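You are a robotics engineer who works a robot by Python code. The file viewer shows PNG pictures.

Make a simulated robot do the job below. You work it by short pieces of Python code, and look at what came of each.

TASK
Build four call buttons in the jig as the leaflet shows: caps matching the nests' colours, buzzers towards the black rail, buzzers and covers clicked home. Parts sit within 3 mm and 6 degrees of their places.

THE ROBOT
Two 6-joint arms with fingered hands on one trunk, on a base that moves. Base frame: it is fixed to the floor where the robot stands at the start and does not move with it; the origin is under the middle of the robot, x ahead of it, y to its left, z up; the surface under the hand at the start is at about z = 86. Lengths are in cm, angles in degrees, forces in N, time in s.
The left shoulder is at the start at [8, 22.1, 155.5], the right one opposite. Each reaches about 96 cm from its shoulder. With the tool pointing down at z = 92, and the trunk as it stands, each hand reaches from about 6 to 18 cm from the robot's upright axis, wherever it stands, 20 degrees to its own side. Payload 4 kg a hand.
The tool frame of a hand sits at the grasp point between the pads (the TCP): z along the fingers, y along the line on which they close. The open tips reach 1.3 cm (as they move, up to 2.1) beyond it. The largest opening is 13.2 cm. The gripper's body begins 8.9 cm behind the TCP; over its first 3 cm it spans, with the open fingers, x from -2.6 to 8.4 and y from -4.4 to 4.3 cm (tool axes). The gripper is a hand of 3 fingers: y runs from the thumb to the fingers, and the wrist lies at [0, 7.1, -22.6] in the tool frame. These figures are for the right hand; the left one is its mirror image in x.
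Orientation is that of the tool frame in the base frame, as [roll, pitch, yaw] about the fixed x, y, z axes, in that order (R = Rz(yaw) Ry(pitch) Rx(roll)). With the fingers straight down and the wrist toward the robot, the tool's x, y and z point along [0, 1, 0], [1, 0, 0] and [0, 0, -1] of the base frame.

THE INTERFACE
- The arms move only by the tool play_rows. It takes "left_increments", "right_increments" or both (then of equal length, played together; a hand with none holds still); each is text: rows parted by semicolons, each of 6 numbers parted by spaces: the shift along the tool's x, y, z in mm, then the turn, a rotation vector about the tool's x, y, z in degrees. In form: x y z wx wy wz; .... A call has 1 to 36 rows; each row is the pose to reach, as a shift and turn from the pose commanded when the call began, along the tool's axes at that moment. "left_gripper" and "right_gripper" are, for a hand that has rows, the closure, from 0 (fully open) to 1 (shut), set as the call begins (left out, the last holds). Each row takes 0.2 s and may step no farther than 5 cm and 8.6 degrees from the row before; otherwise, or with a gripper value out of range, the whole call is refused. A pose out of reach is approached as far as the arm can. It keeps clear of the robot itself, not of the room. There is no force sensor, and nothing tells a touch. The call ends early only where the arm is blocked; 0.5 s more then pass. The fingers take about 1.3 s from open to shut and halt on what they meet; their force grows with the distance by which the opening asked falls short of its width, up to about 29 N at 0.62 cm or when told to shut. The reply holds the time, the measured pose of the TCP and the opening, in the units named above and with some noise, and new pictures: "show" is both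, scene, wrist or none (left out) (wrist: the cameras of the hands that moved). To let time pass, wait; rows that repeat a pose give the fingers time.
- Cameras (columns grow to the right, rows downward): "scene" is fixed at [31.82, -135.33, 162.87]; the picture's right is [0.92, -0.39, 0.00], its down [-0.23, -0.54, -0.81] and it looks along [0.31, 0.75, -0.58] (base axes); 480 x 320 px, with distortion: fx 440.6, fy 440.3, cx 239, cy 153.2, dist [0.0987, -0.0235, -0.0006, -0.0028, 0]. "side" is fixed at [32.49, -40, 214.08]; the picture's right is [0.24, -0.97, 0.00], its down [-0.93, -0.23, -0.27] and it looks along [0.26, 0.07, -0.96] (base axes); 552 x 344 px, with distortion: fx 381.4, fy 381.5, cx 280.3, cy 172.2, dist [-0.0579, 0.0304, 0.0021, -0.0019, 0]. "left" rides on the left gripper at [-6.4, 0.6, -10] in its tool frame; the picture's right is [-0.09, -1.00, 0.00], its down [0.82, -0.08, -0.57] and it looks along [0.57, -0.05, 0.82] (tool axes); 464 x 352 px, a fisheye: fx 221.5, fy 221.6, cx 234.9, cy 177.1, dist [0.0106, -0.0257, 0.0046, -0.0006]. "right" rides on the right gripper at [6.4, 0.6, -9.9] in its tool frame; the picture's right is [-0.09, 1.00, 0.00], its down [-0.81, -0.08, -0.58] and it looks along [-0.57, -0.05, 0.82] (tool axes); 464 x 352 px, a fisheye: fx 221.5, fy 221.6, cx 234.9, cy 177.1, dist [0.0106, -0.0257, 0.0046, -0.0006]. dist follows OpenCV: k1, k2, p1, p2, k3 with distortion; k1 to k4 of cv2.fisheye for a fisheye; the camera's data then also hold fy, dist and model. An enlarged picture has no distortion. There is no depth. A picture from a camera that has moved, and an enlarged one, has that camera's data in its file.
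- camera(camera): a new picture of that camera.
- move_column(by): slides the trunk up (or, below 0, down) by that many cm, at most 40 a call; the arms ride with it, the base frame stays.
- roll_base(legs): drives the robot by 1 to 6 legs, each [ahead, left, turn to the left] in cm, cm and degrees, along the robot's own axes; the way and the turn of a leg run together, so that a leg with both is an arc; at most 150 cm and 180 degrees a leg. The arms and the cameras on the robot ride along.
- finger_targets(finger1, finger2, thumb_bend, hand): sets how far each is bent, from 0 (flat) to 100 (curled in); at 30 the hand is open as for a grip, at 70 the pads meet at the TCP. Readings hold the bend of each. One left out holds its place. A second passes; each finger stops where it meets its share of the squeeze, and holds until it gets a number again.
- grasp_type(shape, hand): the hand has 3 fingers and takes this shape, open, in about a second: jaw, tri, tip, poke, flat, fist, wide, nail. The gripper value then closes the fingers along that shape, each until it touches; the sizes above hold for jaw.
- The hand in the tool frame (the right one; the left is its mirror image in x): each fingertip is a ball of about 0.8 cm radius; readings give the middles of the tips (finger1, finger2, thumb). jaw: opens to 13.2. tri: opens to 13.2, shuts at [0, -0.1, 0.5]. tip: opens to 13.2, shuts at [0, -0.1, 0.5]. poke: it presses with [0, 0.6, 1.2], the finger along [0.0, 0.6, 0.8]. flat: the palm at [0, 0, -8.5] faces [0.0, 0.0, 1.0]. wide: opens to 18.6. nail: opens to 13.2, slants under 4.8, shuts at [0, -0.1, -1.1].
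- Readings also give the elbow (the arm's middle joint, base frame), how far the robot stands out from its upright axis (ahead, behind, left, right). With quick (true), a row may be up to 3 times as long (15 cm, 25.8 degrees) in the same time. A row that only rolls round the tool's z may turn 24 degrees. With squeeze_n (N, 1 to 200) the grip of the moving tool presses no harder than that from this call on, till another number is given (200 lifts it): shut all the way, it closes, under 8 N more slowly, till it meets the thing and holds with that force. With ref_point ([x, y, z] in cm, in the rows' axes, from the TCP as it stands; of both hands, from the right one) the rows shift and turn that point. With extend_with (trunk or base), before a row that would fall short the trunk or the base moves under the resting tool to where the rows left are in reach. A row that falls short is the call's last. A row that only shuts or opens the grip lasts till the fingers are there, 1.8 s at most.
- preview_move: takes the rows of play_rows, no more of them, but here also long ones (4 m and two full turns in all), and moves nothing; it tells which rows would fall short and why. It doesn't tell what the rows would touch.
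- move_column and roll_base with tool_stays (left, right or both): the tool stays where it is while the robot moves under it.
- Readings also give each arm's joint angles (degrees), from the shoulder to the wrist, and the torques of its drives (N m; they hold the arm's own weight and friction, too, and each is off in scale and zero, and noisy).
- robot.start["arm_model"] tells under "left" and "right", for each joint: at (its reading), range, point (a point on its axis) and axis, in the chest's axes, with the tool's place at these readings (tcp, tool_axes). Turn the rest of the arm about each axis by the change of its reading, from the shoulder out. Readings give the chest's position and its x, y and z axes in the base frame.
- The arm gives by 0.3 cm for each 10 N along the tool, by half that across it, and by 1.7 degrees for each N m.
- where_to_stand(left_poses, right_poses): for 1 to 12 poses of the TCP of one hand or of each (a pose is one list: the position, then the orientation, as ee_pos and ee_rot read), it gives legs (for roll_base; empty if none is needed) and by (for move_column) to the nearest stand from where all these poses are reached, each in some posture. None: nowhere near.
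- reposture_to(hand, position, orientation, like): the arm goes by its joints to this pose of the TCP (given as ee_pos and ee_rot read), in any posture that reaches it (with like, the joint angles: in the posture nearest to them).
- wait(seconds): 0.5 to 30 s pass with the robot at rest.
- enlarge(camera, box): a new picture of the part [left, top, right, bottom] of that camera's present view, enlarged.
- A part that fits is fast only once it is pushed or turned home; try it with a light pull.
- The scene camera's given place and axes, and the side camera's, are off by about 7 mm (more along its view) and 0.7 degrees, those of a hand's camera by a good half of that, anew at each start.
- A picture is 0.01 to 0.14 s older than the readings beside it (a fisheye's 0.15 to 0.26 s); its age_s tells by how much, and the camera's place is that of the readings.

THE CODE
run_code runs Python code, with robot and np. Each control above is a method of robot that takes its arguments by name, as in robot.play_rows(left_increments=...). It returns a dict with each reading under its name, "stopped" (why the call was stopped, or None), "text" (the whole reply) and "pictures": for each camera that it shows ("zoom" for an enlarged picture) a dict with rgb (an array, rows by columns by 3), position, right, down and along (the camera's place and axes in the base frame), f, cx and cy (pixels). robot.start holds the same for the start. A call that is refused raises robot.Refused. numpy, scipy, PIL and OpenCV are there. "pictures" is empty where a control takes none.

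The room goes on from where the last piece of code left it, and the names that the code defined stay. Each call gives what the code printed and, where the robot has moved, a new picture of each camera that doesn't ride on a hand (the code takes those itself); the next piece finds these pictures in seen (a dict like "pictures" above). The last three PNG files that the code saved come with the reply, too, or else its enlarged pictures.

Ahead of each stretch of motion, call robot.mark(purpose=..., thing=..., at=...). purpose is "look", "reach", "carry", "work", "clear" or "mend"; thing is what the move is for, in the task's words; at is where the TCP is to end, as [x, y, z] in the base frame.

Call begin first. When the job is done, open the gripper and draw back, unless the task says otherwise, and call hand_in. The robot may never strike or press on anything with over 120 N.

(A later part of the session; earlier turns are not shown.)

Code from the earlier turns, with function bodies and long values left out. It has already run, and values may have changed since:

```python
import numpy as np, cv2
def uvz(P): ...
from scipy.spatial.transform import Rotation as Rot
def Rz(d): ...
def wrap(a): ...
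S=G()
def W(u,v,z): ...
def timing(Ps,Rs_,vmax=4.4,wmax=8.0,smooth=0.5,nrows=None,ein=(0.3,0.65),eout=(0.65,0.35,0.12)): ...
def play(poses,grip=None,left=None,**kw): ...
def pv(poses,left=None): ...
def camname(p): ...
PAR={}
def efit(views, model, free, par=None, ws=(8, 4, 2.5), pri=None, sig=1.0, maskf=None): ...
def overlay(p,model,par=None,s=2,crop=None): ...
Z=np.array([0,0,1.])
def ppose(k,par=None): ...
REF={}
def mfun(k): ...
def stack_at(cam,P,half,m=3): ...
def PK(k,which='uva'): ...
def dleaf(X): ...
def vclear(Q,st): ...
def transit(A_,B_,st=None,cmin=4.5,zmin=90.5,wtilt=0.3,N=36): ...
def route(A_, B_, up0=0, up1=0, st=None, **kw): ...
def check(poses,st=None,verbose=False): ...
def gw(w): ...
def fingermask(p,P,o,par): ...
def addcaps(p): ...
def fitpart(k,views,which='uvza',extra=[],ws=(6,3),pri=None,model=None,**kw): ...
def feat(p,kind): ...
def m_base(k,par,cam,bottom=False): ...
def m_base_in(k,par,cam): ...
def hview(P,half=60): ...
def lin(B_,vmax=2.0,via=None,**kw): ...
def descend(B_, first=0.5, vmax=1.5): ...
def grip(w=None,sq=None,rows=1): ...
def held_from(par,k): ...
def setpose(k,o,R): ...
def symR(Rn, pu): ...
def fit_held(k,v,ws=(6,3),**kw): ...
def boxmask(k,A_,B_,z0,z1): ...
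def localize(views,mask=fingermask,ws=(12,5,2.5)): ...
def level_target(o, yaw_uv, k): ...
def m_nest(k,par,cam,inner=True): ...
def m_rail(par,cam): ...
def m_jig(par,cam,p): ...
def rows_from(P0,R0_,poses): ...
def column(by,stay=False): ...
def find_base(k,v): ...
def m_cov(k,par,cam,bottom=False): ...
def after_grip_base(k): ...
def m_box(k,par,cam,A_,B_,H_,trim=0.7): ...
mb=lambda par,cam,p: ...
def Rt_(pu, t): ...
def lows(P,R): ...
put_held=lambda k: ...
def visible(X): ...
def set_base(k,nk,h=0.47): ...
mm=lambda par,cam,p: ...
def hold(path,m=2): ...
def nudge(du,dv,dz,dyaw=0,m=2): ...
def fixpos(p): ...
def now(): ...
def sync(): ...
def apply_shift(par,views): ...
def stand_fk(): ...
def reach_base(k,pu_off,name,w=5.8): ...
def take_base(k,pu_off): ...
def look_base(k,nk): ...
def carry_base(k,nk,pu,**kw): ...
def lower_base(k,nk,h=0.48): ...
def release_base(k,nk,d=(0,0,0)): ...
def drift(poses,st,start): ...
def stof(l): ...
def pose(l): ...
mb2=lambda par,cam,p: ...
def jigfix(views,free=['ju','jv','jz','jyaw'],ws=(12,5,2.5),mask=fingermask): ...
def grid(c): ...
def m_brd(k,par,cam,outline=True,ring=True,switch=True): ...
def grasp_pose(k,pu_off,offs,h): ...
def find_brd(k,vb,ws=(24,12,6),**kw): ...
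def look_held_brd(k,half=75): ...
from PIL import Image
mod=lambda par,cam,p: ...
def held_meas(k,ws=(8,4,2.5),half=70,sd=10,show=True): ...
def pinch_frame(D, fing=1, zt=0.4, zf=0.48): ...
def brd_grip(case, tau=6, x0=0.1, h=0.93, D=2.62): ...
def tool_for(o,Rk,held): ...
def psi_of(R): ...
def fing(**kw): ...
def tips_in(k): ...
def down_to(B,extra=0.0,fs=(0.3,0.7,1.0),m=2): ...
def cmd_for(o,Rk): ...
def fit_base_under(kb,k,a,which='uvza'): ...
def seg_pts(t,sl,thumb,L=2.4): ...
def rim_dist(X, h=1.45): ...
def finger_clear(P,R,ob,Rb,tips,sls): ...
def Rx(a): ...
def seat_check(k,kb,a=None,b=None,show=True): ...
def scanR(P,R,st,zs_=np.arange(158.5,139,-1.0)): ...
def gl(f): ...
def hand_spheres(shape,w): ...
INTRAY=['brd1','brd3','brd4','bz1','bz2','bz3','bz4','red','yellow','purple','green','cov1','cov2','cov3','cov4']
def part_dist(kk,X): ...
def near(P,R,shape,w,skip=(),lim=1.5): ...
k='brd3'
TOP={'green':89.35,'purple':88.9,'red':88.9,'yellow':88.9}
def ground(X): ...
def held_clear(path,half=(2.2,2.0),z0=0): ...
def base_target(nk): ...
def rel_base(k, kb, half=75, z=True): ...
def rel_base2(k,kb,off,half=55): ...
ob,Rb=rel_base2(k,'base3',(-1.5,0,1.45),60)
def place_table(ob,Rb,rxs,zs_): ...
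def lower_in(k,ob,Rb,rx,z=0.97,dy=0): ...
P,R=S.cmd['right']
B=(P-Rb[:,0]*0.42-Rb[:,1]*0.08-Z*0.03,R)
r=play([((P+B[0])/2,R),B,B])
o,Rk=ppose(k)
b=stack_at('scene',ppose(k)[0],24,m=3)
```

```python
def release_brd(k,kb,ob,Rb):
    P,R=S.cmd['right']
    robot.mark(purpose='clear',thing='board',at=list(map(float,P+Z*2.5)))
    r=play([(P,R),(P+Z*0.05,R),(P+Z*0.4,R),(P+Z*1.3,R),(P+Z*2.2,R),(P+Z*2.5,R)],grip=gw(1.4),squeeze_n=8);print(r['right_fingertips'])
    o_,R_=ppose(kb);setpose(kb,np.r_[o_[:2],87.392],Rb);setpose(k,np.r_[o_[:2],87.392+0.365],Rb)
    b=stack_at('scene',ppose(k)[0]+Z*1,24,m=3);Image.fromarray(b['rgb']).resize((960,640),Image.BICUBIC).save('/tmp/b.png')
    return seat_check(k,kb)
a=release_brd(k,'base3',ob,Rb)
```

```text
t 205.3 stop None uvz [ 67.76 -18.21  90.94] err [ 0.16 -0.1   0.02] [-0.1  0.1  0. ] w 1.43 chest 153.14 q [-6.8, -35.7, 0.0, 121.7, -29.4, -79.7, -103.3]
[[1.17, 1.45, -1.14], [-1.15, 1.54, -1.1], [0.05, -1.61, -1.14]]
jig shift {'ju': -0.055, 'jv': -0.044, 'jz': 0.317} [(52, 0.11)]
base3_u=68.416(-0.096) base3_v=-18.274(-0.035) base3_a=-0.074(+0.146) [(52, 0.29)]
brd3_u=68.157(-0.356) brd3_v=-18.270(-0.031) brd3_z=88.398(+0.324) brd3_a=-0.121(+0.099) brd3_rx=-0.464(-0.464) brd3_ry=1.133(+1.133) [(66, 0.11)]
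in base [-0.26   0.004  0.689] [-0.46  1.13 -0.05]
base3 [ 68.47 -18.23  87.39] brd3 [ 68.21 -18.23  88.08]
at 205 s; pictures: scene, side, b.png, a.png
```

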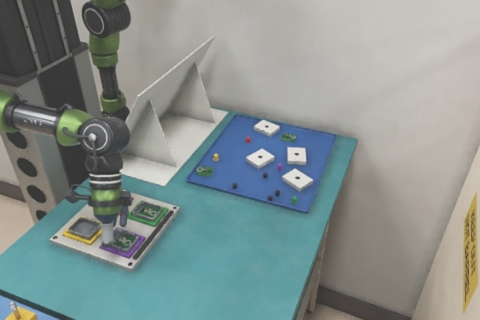

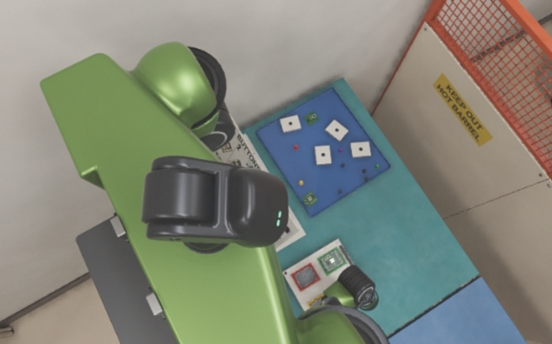

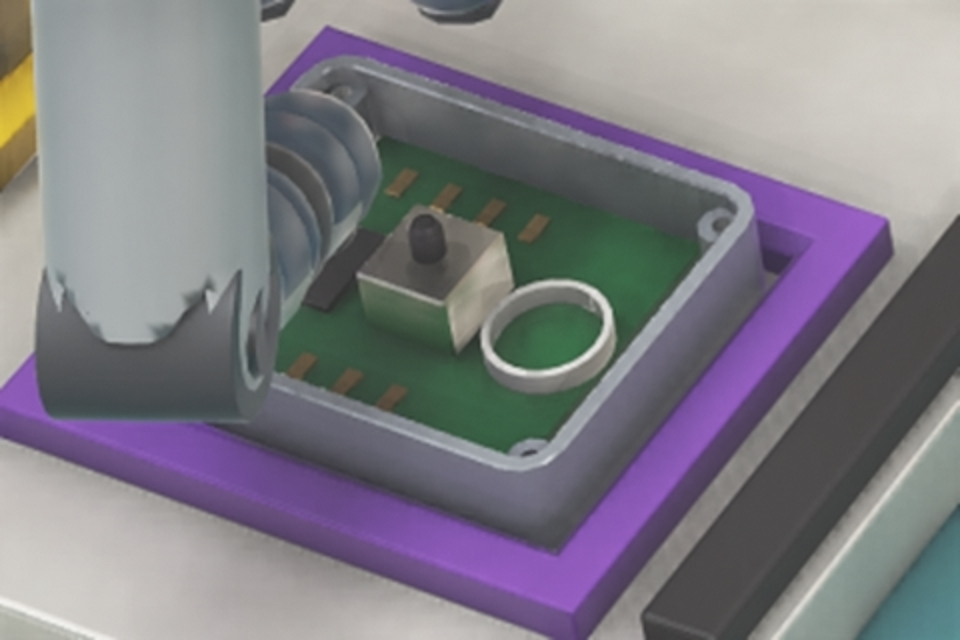

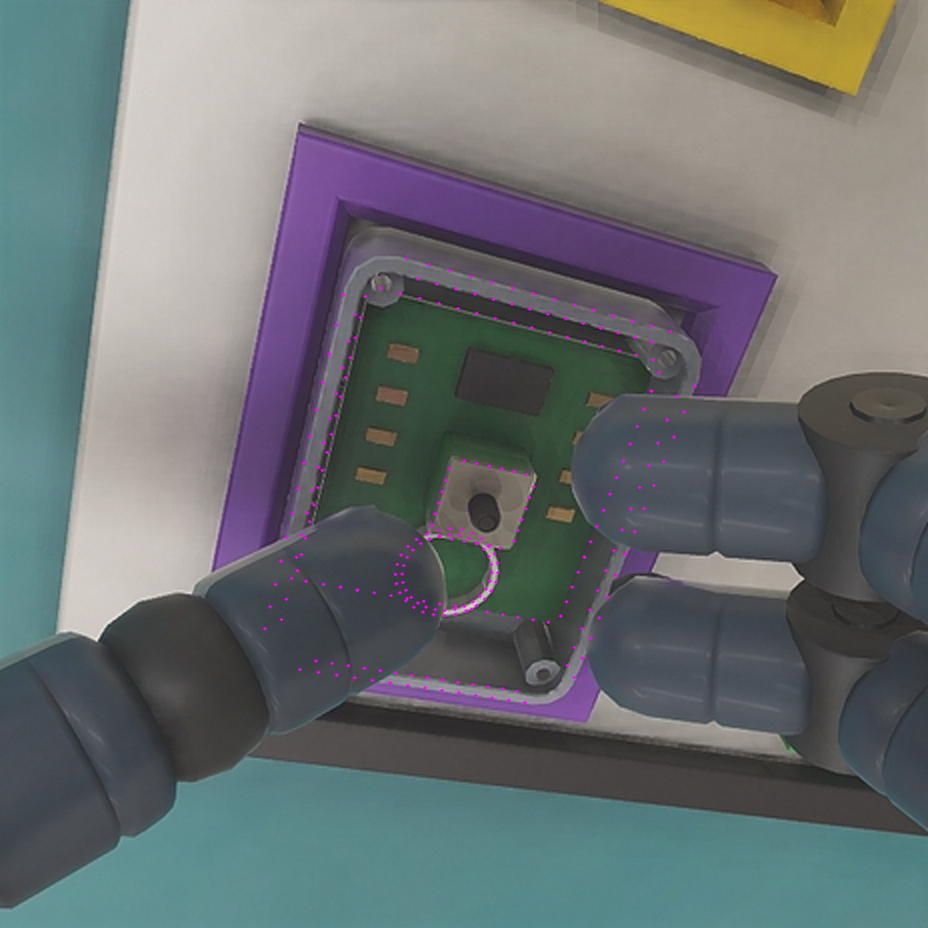

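```python
def anchor(view,kb,mask=None,ws=(12,6,3)):
    # shift this view's camera so that the base lies where PAR has it
    REF[kb]=ppose(kb);f=PK(kb,list('uv'))
    pb,_=efit([view],lambda par,cam,p:m_base(kb,par,cam),f,ws=ws,maskf=mask or fingermask);REF.pop(kb)
    d=W(pb[kb+'_u']-PAR[kb+'_u'],pb[kb+'_v']-PAR[kb+'_v'],0);v=dict(view);v['position']=np.array(view['position'])-d
    if 'caps' in v: v['caps']=[(c-d,r_) for c,r_ in v['caps']]
    print('anchor',camname(view),uvz(d).round(2),efit.info);return v
def hv_true(P,half):
    v=hview(P,half);pj_=jigfix([v],['ju','jv','jz']);d=W(pj_['ju']-PAR['ju'],pj_['jv']-PAR['jv'],pj_['jz']-PAR['jz'])
    v['position']=np.array(v['position'])-d;v['caps']=[(c-d,r_) for c,r_ in v['caps']];return v
kb='base3'
vh=anchor(hv_true(ppose(kb)[0]+Z*0.8,90),kb);vs=anchor(stack_at('scene',ppose(kb)[0]+Z*1,18,m=6),kb)
PAR[k+'_z']=87.85;PAR[k+'_u']=68.3
par=fitpart(k,[vh,vs],which=['u','v','z','a','rx','ry'],ws=(10,6,3),pri={k+'_rx':(0,3),k+'_ry':(0,3)})
o,Rk=ppose(k,par);ob,Rb=ppose(kb);print('in base',(Rb.T@(o-ob)).round(3))
Image.fromarray(overlay(vs,lambda p_,cam,p:m_base(kb,p_,cam)+m_brd(k,p_,cam),par,2)).save('/tmp/a.png')
Image.fromarray(overlay(vh,lambda p_,cam,p:m_base(kb,p_,cam)+m_brd(k,p_,cam),par,2)).save('/tmp/b.png')
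vg=anchor(stack_at('scene',ppose('base4')[0]+Z*1,18,m=6),'base4')
Image.fromarray(overlay(vg,lambda p_,cam,p:m_base('base4',p_,cam)+m_brd('brd2',p_,cam),PAR,2)).save('/tmp/c.png')
```

```text
jig shift {'ju': -0.089, 'jv': -0.04, 'jz': 0.26} [(54, 0.23)]
anchor hand [0.05 0.   0.  ] [(51, 0.33)]
anchor scene [-0.07  0.01  0.  ] [(34, 0.32)]
brd3_u=68.420(+0.120) brd3_v=-18.147(+0.078) brd3_z=87.706(-0.144) brd3_a=0.554(+0.675) brd3_rx=0.859(+1.324) brd3_ry=-0.502(-1.635) [(71, 0.67), (24, 0.55)]
in base [-0.052  0.083  0.314]
anchor scene [0.02 0.   0.  ] [(82, 0.39)]
at 205 s; pictures: a.png, b.png, c.png
```

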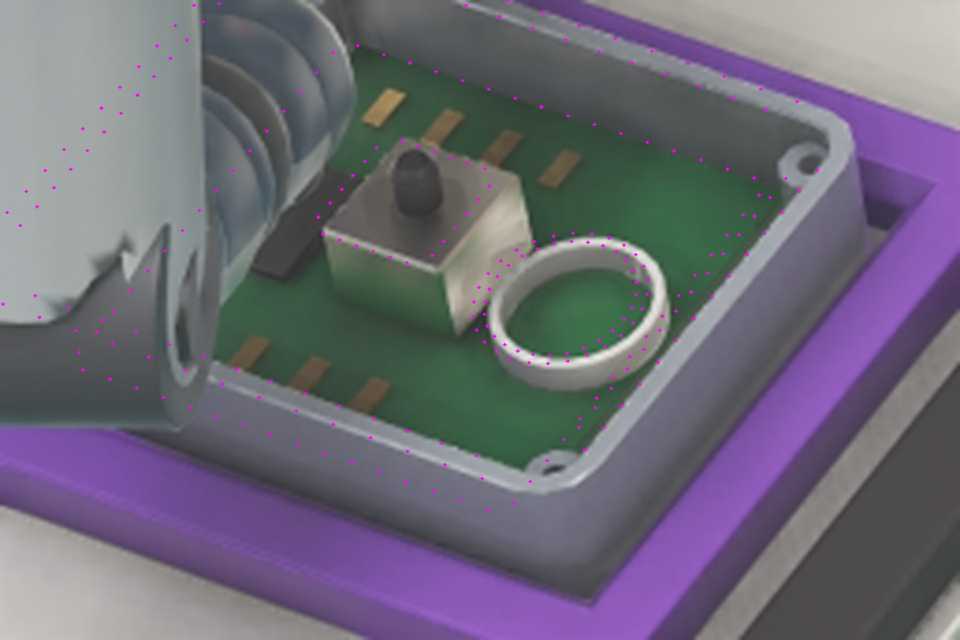

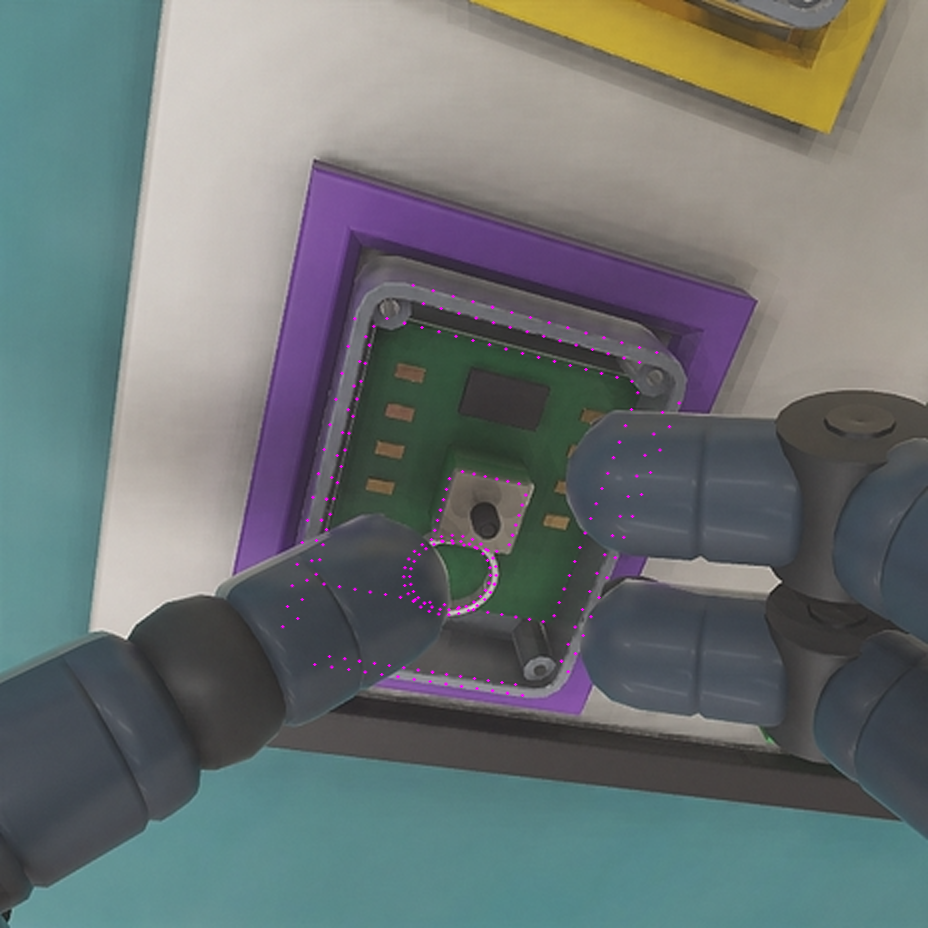

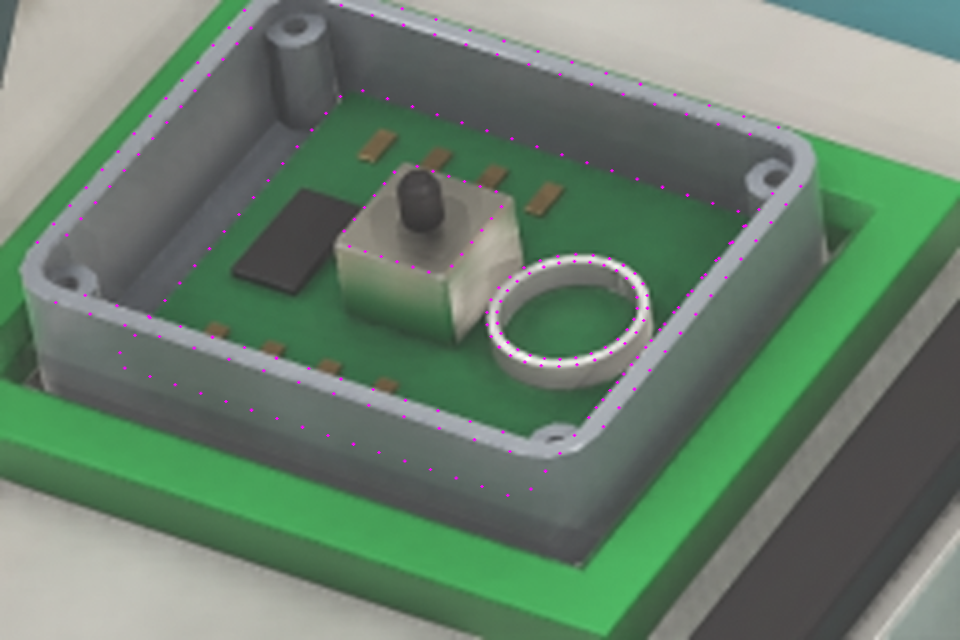

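```python
PAR.update(par)
vh2=anchor(hv_true(ppose(kb)[0]+Z*0.8,90),kb)
dpos=np.array(vh2['position'])-np.array(hview(ppose(kb)[0],30)['position'])
vz=hview(ppose(k)[0]+Z*0.3,48);vz['position']=np.array(vz['position'])+dpos;vz['caps']=[(c+dpos,r_) for c,r_ in vz['caps']]
p1=fitpart(k,[vz],which='uvza',ws=(10,6,3))
Image.fromarray(overlay(vz,lambda p_,cam,p:m_brd(k,p_,cam),p1,3)).save('/tmp/a.png')
```

```text
jig shift {'ju': -0.073, 'jv': -0.046, 'jz': 0.349} [(59, 0.66)]
anchor hand [0.01 0.   0.  ] [(52, 0.18)]
brd3_u=68.309(-0.111) brd3_v=-18.152(-0.005) brd3_z=87.867(+0.160) brd3_a=-0.426(-0.980) [(49, 0.43)]
at 205 s; pictures: a.png
```

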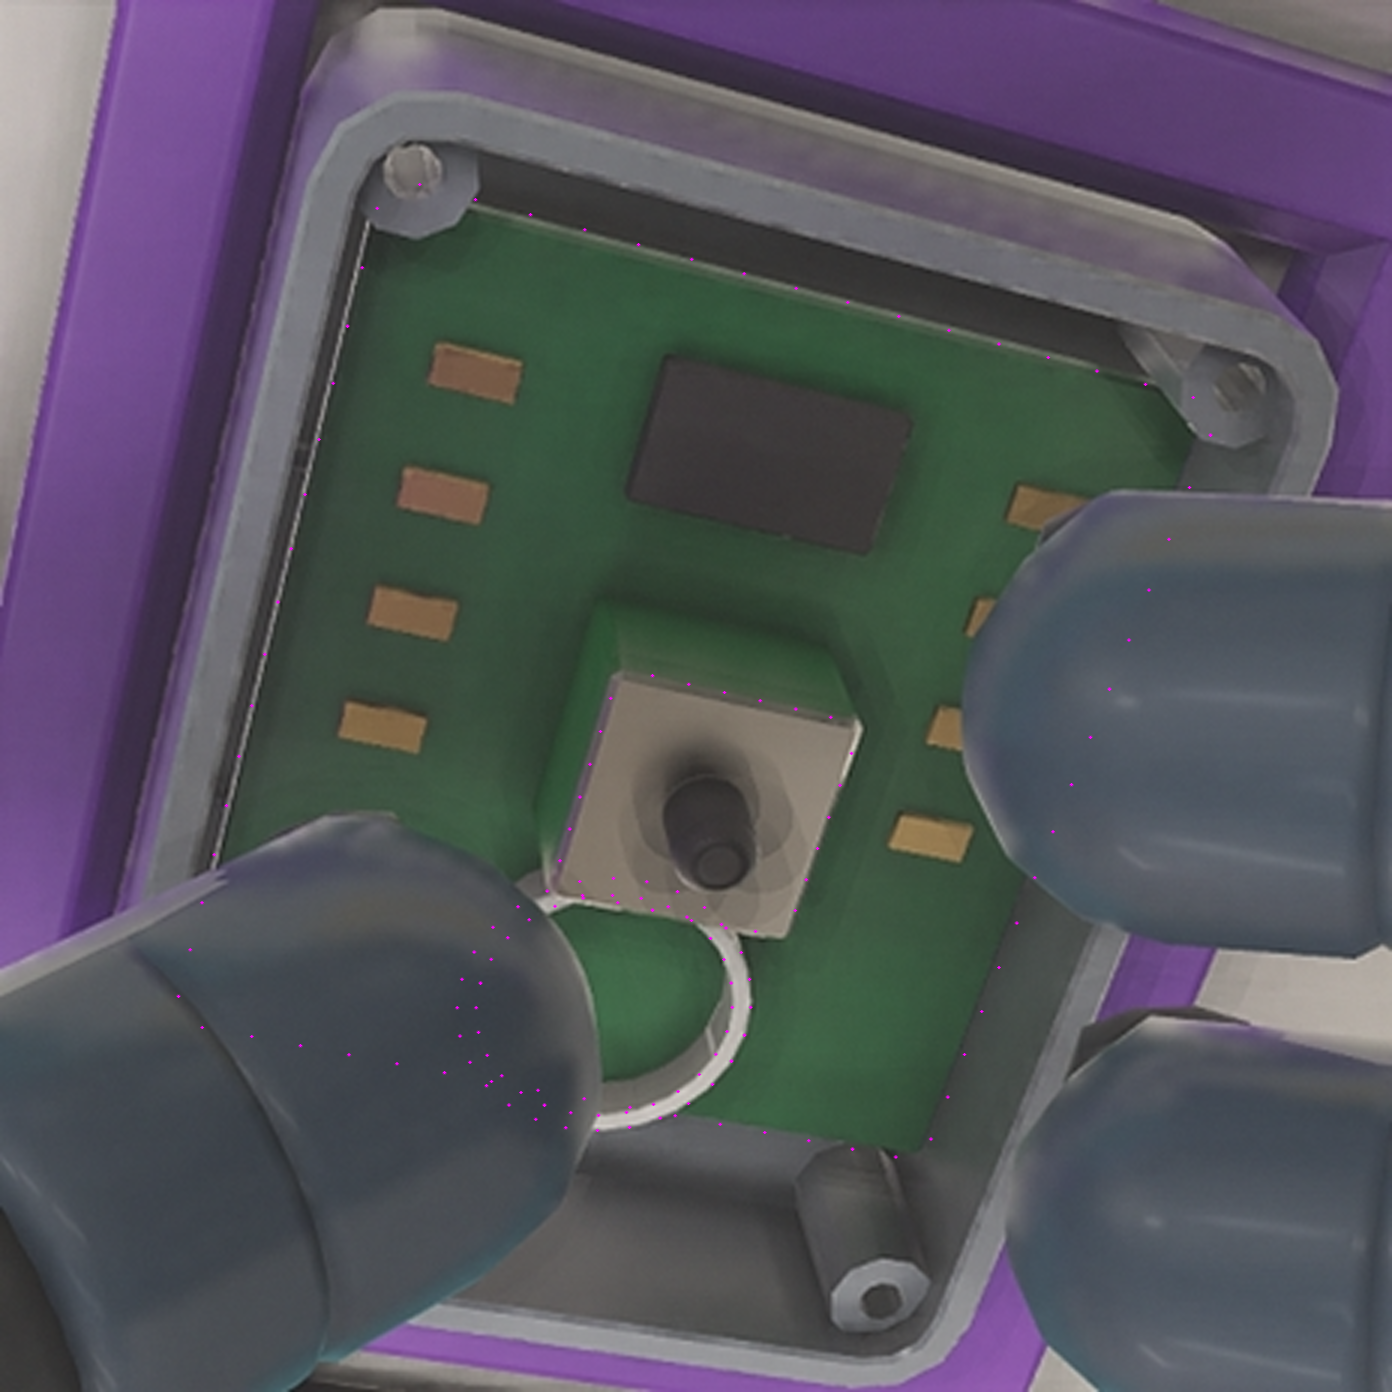

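```python
setpose('brd3',ppose('base3')[0]+Z*0.365+W(-0.03,0.05,0),ppose('base3')[1]);TOP['purple']=89.35;INTRAY.remove('brd3')
pinch_frame.__defaults__=(1,-1.27,-1.09)
k='brd1';G=brd_grip('B',x0=0,h=1.05,D=2.7);Bg=tool_for(*ppose(k),G)
Bh=(Bg[0]+Z*(2.2+5.5),Bg[1])
path=timing(*route(S.cmd['right'],Bh,0.5,0,zmin=88.7),vmax=4.4,wmax=8.3,ein=(0.4,0.75))
Q=check(path,verbose=True)
st2=(*S.st[:3],153.14-5.5)
check([(Bg[0]+Z*d,Bg[1]) for d in(-0.3,0,2.2,3.2)],st2,verbose=True);pv(path)
```

```text
0 [ 67.6 -17.9  91.3] [  -7.  -36.  122.  -30.  -82. -100.] c12.8 w56.8 s5.3 low88.5 tilt10
1 [ 67.6 -17.3  91.5] [-10. -35. 122. -30. -87. -93.] c12.1 w56.0 s6.1 low88.7 tilt10
2 [ 67.5 -16.3  91.6] [-13. -34. 122. -30. -93. -84.] c11.3 w55.1 s7.1 low88.9 tilt10
3 [ 67.5 -15.2  91.7] [-16. -34. 122. -28. -97. -74.] c10.5 w54.2 s8.0 low88.9 tilt10
4 [ 67.5 -14.1  91.8] [ -19.  -34.  123.  -26. -101.  -63.] c9.7 w53.4 s8.8 low89.0 tilt11
5 [ 67.5 -13.   91.9] [ -21.  -34.  123.  -23. -104.  -53.] c9.1 w52.8 s9.2 low88.9 tilt13
6 [ 67.5 -11.8  92. ] [ -24.  -34.  123.  -19. -106.  -43.] c8.5 w52.2 s9.5 low88.9 tilt15
7 [ 67.6 -10.6  92. ] [ -25.  -34.  123.  -15. -108.  -33.] c8.0 w51.7 s9.8 low88.8 tilt17
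8 [67.8 -9.4 92.1] [ -27.  -34.  123.  -10. -109.  -23.] c7.5 w51.2 s10.1 low88.8 tilt18
9 [68.1 -8.2 92.1] [ -28.  -33.  123.   -5. -109.  -14.] c7.1 w50.6 s10.3 low88.7 tilt20
10 [68.4 -7.  92.1] [ -30.  -32.  122.   -0. -110.   -4.] c5.9 w49.2 s10.5 low88.7 tilt20
11 [68.9 -5.7 92.1] [ -31.  -30.  121.    5. -110.    6.] c5.2 w47.3 s10.7 low88.7 tilt21
12 [69.4 -4.3 92.1] [ -32.  -29.  120.    9. -110.   15.] c5.3 w45.4 s10.9 low88.7 tilt20
13 [70.  -2.9 92.1] [ -33.  -26.  119.   14. -110.   25.] c5.7 w43.6 s10.8 low88.8 tilt19
14 [70.6 -1.3 92.2] [ -34.  -24.  117.   18. -109.   35.] c5.5 w41.7 s10.6 low89.0 tilt18
15 [71.4  0.3 92.3] [ -35.  -21.  116.   23. -108.   44.] c5.0 w39.8 s10.5 low89.3 tilt16
16 [72.1  2.2 92.6] [ -37.  -18.  114.   26. -107.   54.] c5.0 w37.9 s10.5 low89.6 tilt14
17 [72.9  4.2 92.9] [ -38.  -15.  112.   29. -105.   64.] c4.8 w36.0 s10.6 low90.1 tilt12
18 [73.5  6.3 93.3] [ -40.  -12.  110.   32. -103.   74.] c4.5 w34.0 s10.9 low90.6 tilt10
19 [73.9  8.6 93.7] [-42.  -9. 108.  33. -99.  84.] c5.3 w32.0 s11.2 low91.1 tilt9
20 [74. 11. 94.] [-45.  -7. 106.  33. -95.  94.] c4.6 w30.2 s11.6 low91.4 tilt7
21 [73.9 12.6 94.1] [-47.  -6. 105.  33. -91. 100.] c3.9 w29.1 s11.7 low91.6 tilt7
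22 [73.8 13.4 94.1] [-48.  -6. 105.  32. -88. 103.] c3.4 w28.5 s11.7 low91.6 tilt7
23 [73.7 13.7 94.1] [-48.  -5. 105.  32. -88. 104.] c3.3 w28.4 s11.8 low91.6 tilt7
24 rows; leaflet 3.3 wall 28.4 self 5.3 jmargin 4.8 J4min 105 low 88.5 tilt 21 dq 10
0 [73.7 13.7 86.1] [-48.  -5. 101.  32. -84. 102.] c3.9 w28.4 s11.8 low83.6 tilt7
1 [73.7 13.7 86.4] [-48.  -5. 101.  32. -84. 102.] c4.0 w28.4 s11.7 low83.9 tilt7
2 [73.7 13.7 88.6] [-48.  -5. 105.  32. -88. 104.] c3.7 w28.4 s11.8 low86.1 tilt7
3 [73.7 13.7 89.6] [-48.  -5. 106.  32. -89. 105.] c3.4 w28.4 s11.8 low87.1 tilt7
4 rows; leaflet 3.4 wall 28.4 self 11.7 jmargin 26.0 J4min 101 low 83.6 tilt 7 dq 4
every row is in reach
right fingertips at the last pose, as now bent (base frame): [[62.4, -44.8, 95.4], [60.0, -44.4, 95.3], [61.8, -41.5, 95.1]]
at 205 s; pictures: scene, side
```

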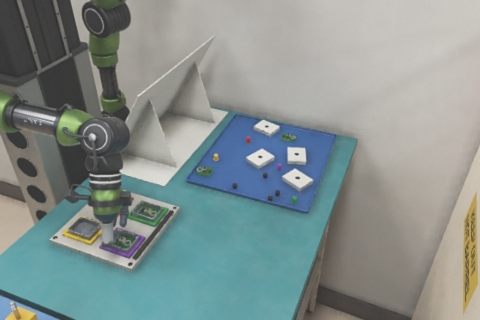

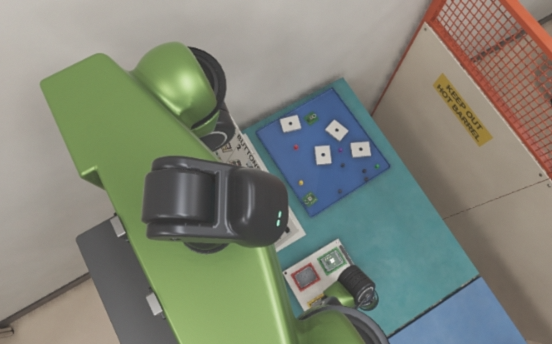

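```python
ob,Rb=base_target('yellow');Bp=tool_for(ob+Z*2.35,Rb,G);S.held=G
for zc in(153.1,147.6):
    st_=(*S.st[:3],zc)
    for wt in(0.3,0.7):
        p_=timing(*route((Bg[0],Bg[1]),Bp,1.5,0.5,st=st_,zmin=87.3,wtilt=wt),vmax=4.4,wmax=8.3)
        print(zc,wt,end=' ');check(p_,st_);print(held_clear(p_)[3:].min(),np.array([uvz(p[0]) for p in p_[::4]]).round(0).tolist())
```

```text
153.1 0.3 24 rows; leaflet 3.6 wall 28.7 self 10.2 jmargin 4.9 J4min 93 low 85.1 tilt 17 dq 9
0.8 [[74.0, 13.0, 88.0], [73.0, 4.0, 91.0], [68.0, -4.0, 90.0], [64.0, -9.0, 90.0], [61.0, -14.0, 90.0], [59.0, -18.0, 90.0]]
153.1 0.7 25 rows; leaflet 3.7 wall 29.0 self 9.5 jmargin 4.8 J4min 93 low 85.0 tilt 9 dq 10
0.8 [[74.0, 13.0, 87.0], [69.0, -1.0, 90.0], [60.0, -9.0, 90.0], [57.0, -14.0, 90.0], [57.0, -17.0, 90.0], [58.0, -18.0, 90.0], [58.0, -18.0, 90.0]]
147.6 0.3 25 rows; leaflet 4.3 wall 28.9 self 10.2 jmargin 4.8 J4min 103 low 85.0 tilt 22 dq 10
0.8 [[74.0, 13.0, 87.0], [72.0, 2.0, 90.0], [66.0, -6.0, 91.0], [62.0, -10.0, 91.0], [60.0, -14.0, 90.0], [59.0, -17.0, 90.0], [58.0, -18.0, 90.0]]
147.6 0.7 27 rows; leaflet 4.2 wall 29.1 self 9.7 jmargin 4.8 J4min 103 low 84.9 tilt 9 dq 9
0.8 [[74.0, 13.0, 87.0], [69.0, -0.0, 90.0], [57.0, -9.0, 90.0], [53.0, -15.0, 90.0], [53.0, -18.0, 90.0], [55.0, -19.0, 90.0], [58.0, -19.0, 90.0]]
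at 205 s; pictures: none, as the robot has not moved
```

```python
Bh=(Bg[0]+Z*2.1,Bg[1])
path=timing(*route(S.cmd['right'],Bh,0.5,0.8,zmin=88.5),vmax=4.4,wmax=8.3,ein=(0.4,0.75))
Q=check(path);print(min((p[0][2]) for p in path[:-5]))
robot.mark(purpose='reach',thing='board',at=list(map(float,Bg[0])))
r=play(hold(path,1));print(r['right_fingertips'],r['right_joint torques'])
a=hview(ppose(k)[0],75);find_brd(k,[a]);print(tips_in(k))
Image.fromarray(overlay(a,mod,PAR,2)).save('/tmp/a.png')
b=stack_at('scene',ppose(k)[0]+Z*1,20,m=4);Image.fromarray(b['rgb']).resize((960,640),Image.BICUBIC).save('/tmp/b.png')
```

```text
24 rows; leaflet 3.0 wall 28.4 self 5.3 jmargin 4.8 J4min 95 low 86.0 tilt 21 dq 10
91.22501525667779
t 211.4 stop None uvz [74.05 13.7  88.62] err [ 0.2  -0.24  0.1 ] [ 0.1  0.1 -0.1] w 1.43 chest 153.06 q [-48.3, -4.8, 0.0, 94.8, 32.7, -79.8, 99.0]
[[1.17, 1.45, -1.14], [-1.15, 1.54, -1.1], [0.05, -1.61, -1.14]] [-0.14, 6.78, -0.42, 7.33, 0.23, 0.21, 0.02]
brd1_u=72.990(-0.124) brd1_v=13.310(-0.121) brd1_a=-172.193(-1.168) [(24, 0.6)]
brd1_u=73.046(+0.057) brd1_v=13.334(+0.023) brd1_z=86.669(+0.169) brd1_a=-171.819(+0.374) [(66, 0.2)]
[[-2.31, 0.4, 3.21], [-0.29, 1.53, 3.03], [0.05, -1.81, 2.81]]
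at 211 s; pictures: scene, side, a.png, b.png
```

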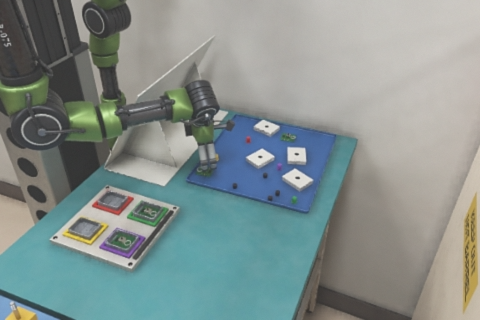

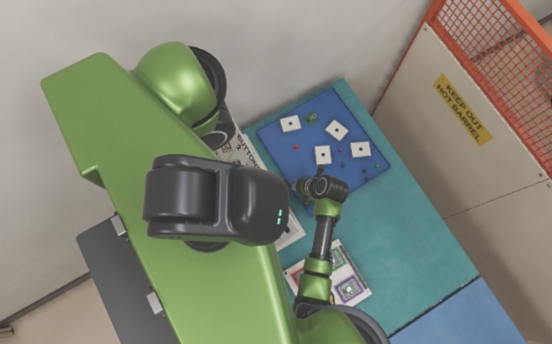

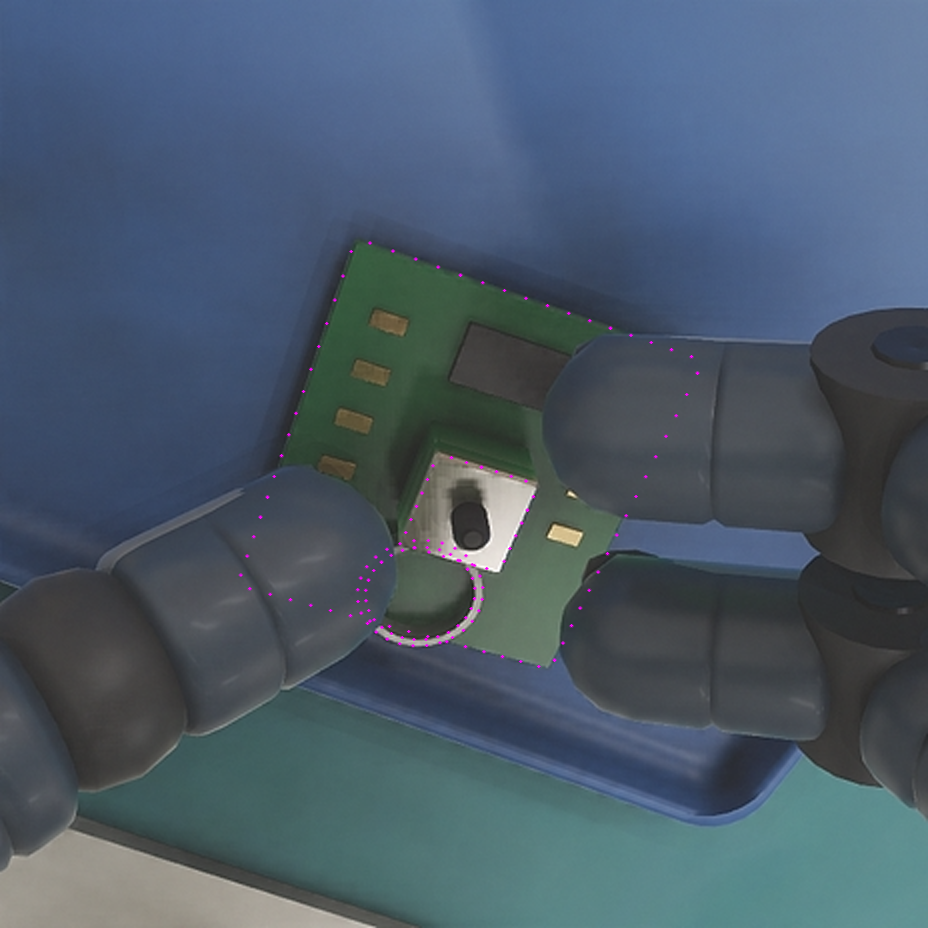

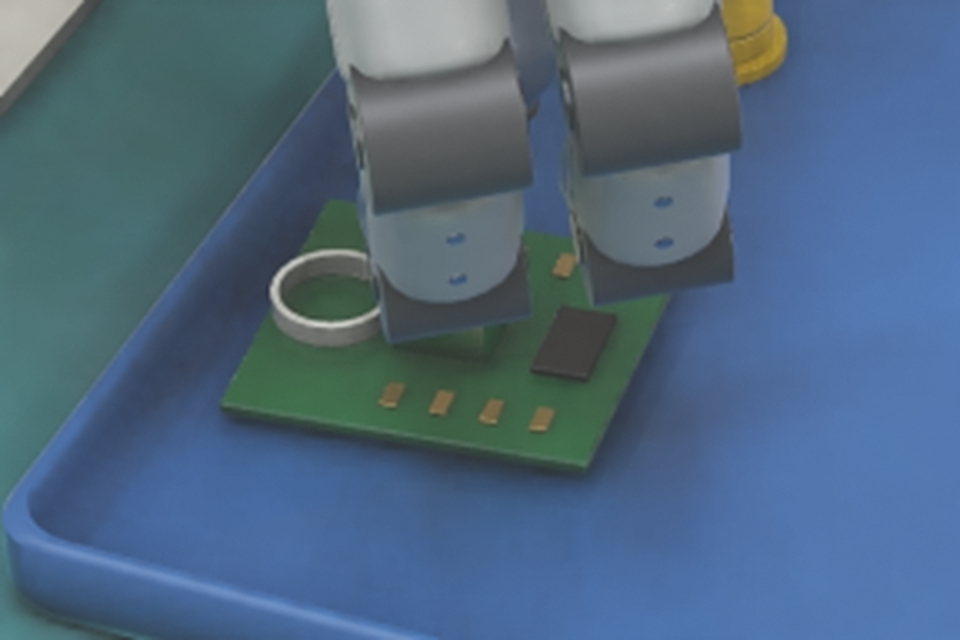

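```python
PAR[k+'_z']=86.52;PAR.update(fitpart(k,[a],which='uva',ws=(6,4,2.5)))
Bg=tool_for(*ppose(k),G)
r=down_to((Bg[0]+Z*0.2,Bg[1]),0.0,fs=(0.25,0.65,1.0),m=1);print(r['right_joint torques'])
a=hview(ppose(k)[0],60);par=fitpart(k,[a],which='uva',ws=(14,8,4,2.5));PAR.update(par);t=tips_in(k);print(t)
Image.fromarray(overlay(a,mod,PAR,2)).save('/tmp/a.png')
if abs(t[1][1]+t[2][1])<0.5:
    r=grip(w=0.45,sq=3);print(r['right_joint torques'])
    P,R=S.cmd['right'];r=play([(P-Z*0.33,R)]*2);print(r['right_joint torques'],r['right_fingertips'])
    a=hview(ppose(k)[0],60);par=fitpart(k,[a],which=['u','v','z','a','rx','ry'],ws=(14,8,4,2.5),pri={k+'_rx':(0,5),k+'_ry':(0,5)});PAR.update(par);print(tips_in(k))
    Image.fromarray(overlay(a,mod,PAR,2)).save('/tmp/b.png')
```

```text
brd1_u=72.957(-0.089) brd1_v=13.288(-0.046) brd1_a=-171.256(+0.563) [(60, 0.23)]
t 212.4 stop None uvz [73.8  13.73 86.72] err [ 0.27 -0.05  0.08] [ 0.1  0.2 -0.1] w 1.43 chest 153.07 q [-48.3, -4.6, 0.0, 91.5, 33.1, -77.1, 97.3]
[0.81, 6.81, -0.56, 6.11, 0.25, 0.13, -0.01]
brd1_u=73.052(+0.095) brd1_v=13.373(+0.084) brd1_a=-171.440(-0.184) [(63, 0.26)]
[[-2.12, 0.58, 1.47], [-0.09, 1.69, 1.3], [0.22, -1.66, 1.09]]
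t 213.5 stop None uvz [73.88 13.67 86.68] err [ 0.28 -0.15  0.04] [ 0.1  0.2 -0.1] w 0.7 chest 153.06 q [-48.3, -4.6, 0.0, 91.3, 33.1, -77.0, 97.3]
tips [[1.26, 0.98, -1.18], [-1.15, 1.13, -1.08], [-0.05, -1.06, -1.3]]
[0.33, 7.0, -0.31, 6.42, 0.25, 0.14, 0.02]
t 214.1 stop None uvz [73.92 13.66 86.42] err [ 0.3  -0.18  0.11] [ 0.1  0.2 -0.1] w 0.73 chest 153.17 q [-48.2, -4.5, 0.0, 91.0, 33.2, -76.7, 97.0]
[0.89, 5.5, -0.54, 4.46, -0.13, 0.21, -0.07] [[1.26, 0.98, -1.18], [-1.12, 1.27, -1.08], [0.03, -1.17, -1.41]]
brd1_u=73.202(+0.150) brd1_v=13.262(-0.111) brd1_z=86.440(-0.080) brd1_a=-171.632(-0.192) brd1_rx=-0.098(-0.098) brd1_ry=0.707(+0.707) [(38, 0.1)]
[[-1.87, -0.02, 1.2], [0.12, 1.31, 1.0], [0.2, -1.4, 1.15]]
at 214 s; pictures: scene, side, a.png, b.png
```

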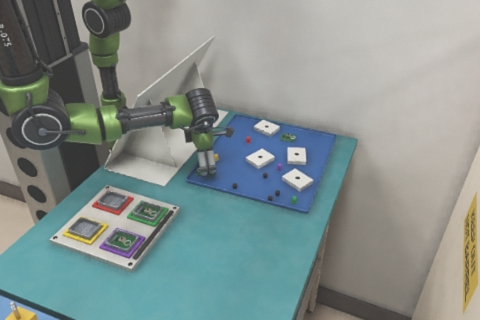

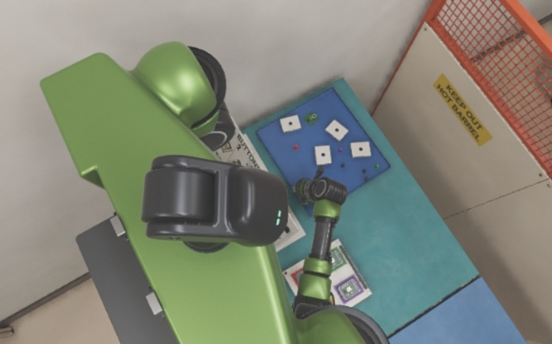

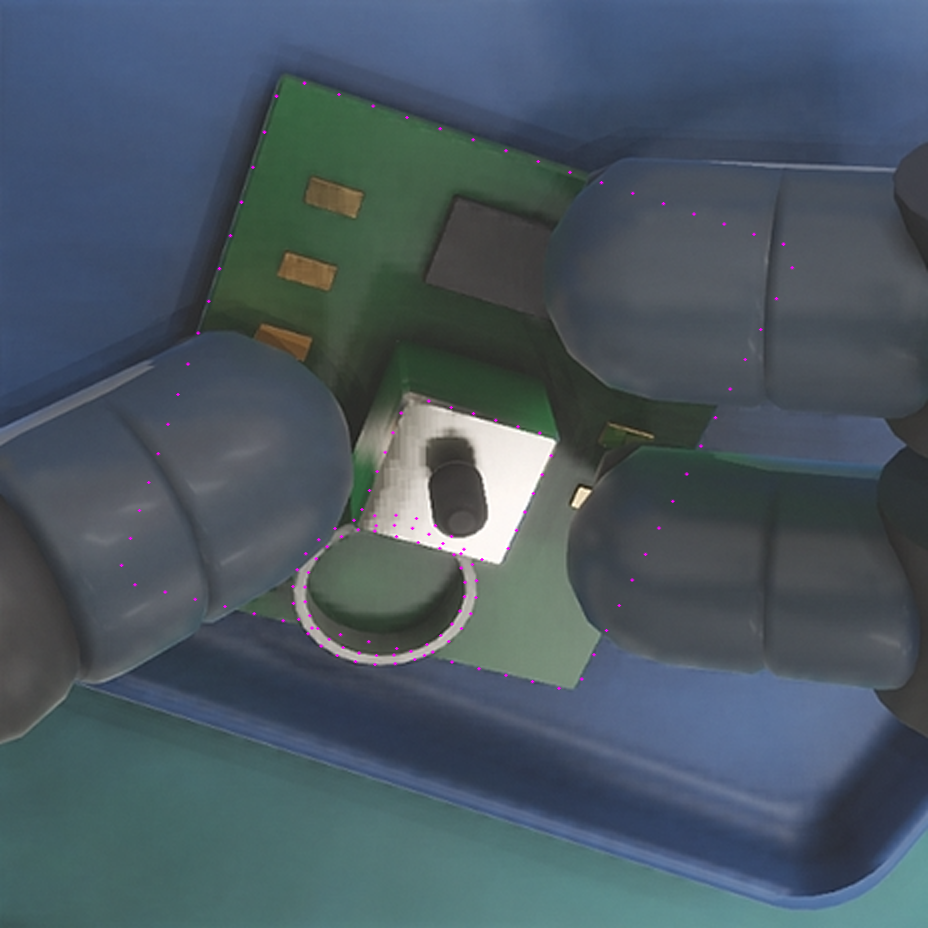

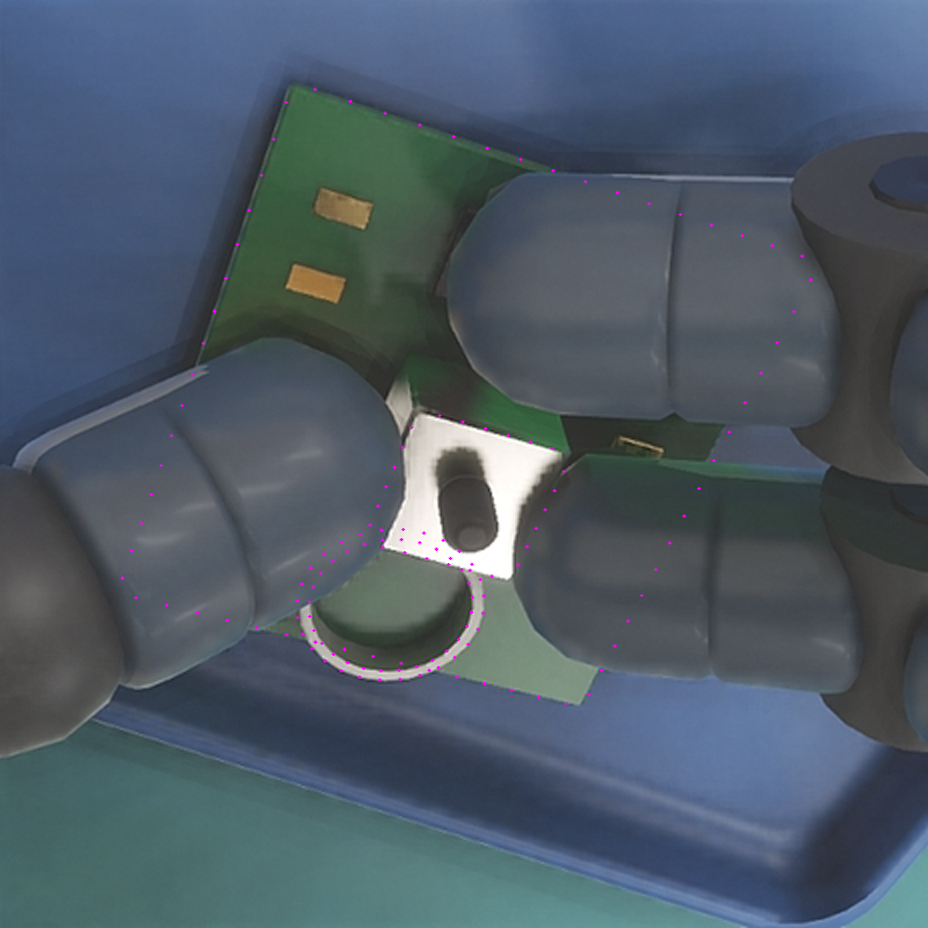

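```python
S.held=held_from(PAR,k);S.held=(S.held[0]+np.array([0,0,0.05]),S.held[1])
ob,Rb=base_target('yellow');B=cmd_for(ob+Z*2.35,Rb)
path=timing(*route(S.cmd['right'],B,2.0,0.4,zmin=87.4,wtilt=0.6),vmax=4.4,wmax=8.3,ein=(0.12,0.3,0.6),eout=(0.6,0.25))
Q=check(path);hc=held_clear(path);print(hc,[round(float(p[0][2]),1) for p in path])
if Q is not None and hc[3:].min()>0.5:
    robot.mark(purpose='carry',thing='board',at=list(map(float,B[0]-Z*1.3)))
    r=play(hold(path,1));print(r['right_fingertips'],r['right_bend'])
    a=held_meas(k,ws=(20,14,8,4,2.5),half=75)
    b=stack_at('scene',ppose(k)[0],22,m=3);Image.fromarray(b['rgb']).resize((960,640),Image.BICUBIC).save('/tmp/b.png')
```

```text
25 rows; leaflet 3.4 wall 28.7 self 9.6 jmargin 4.8 J4min 92 low 84.3 tilt 10 dq 11
[-1.2 -0.1  1.3  2.1  3.8  2.   1.3  1.2  1.1  1.1  1.2  1.2  1.4  1.3
  1.3  1.2  1.2  1.1  1.1  1.   1.   1.   1.1  1.   0.8] [86.8, 87.9, 89.3, 90.2, 90.4, 90.3, 90.1, 90.1, 90.1, 90.1, 90.1, 90.2, 90.2, 90.2, 90.2, 90.2, 90.2, 90.1, 90.0, 90.0, 89.9, 89.9, 89.9, 89.8, 89.7]
t 220.4 stop None uvz [ 58.44 -18.32  89.57] err [ 0.33 -0.15 -0.08] [-0.3 -0.1 -0.2] w 0.66 chest 153.15 q [-34.8, -48.8, 0.0, 123.3, -33.7, -84.2, -76.3]
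[[1.26, 0.98, -1.18], [-1.16, 1.26, -1.02], [0.0, -1.26, -1.37]] [74.0, 73.0, 55.0]
brd1_u=58.498(-0.021) brd1_v=-18.256(-0.058) brd1_z=89.809(+0.068) brd1_a=-0.779(-0.732) brd1_rx=0.535(+0.602) brd1_ry=-0.009(+0.207) [(36, 0.14)]
held [-0.432  0.018 -0.178] change [ 0.048 -0.036 -0.07 ] [-0.67 -0.16  0.69]
balls in part [[-1.85, 0.02, 1.17], [0.15, 1.39, 0.91], [0.3, -1.4, 1.1]]
at 220 s; pictures: scene, side, a.png, b.png
```

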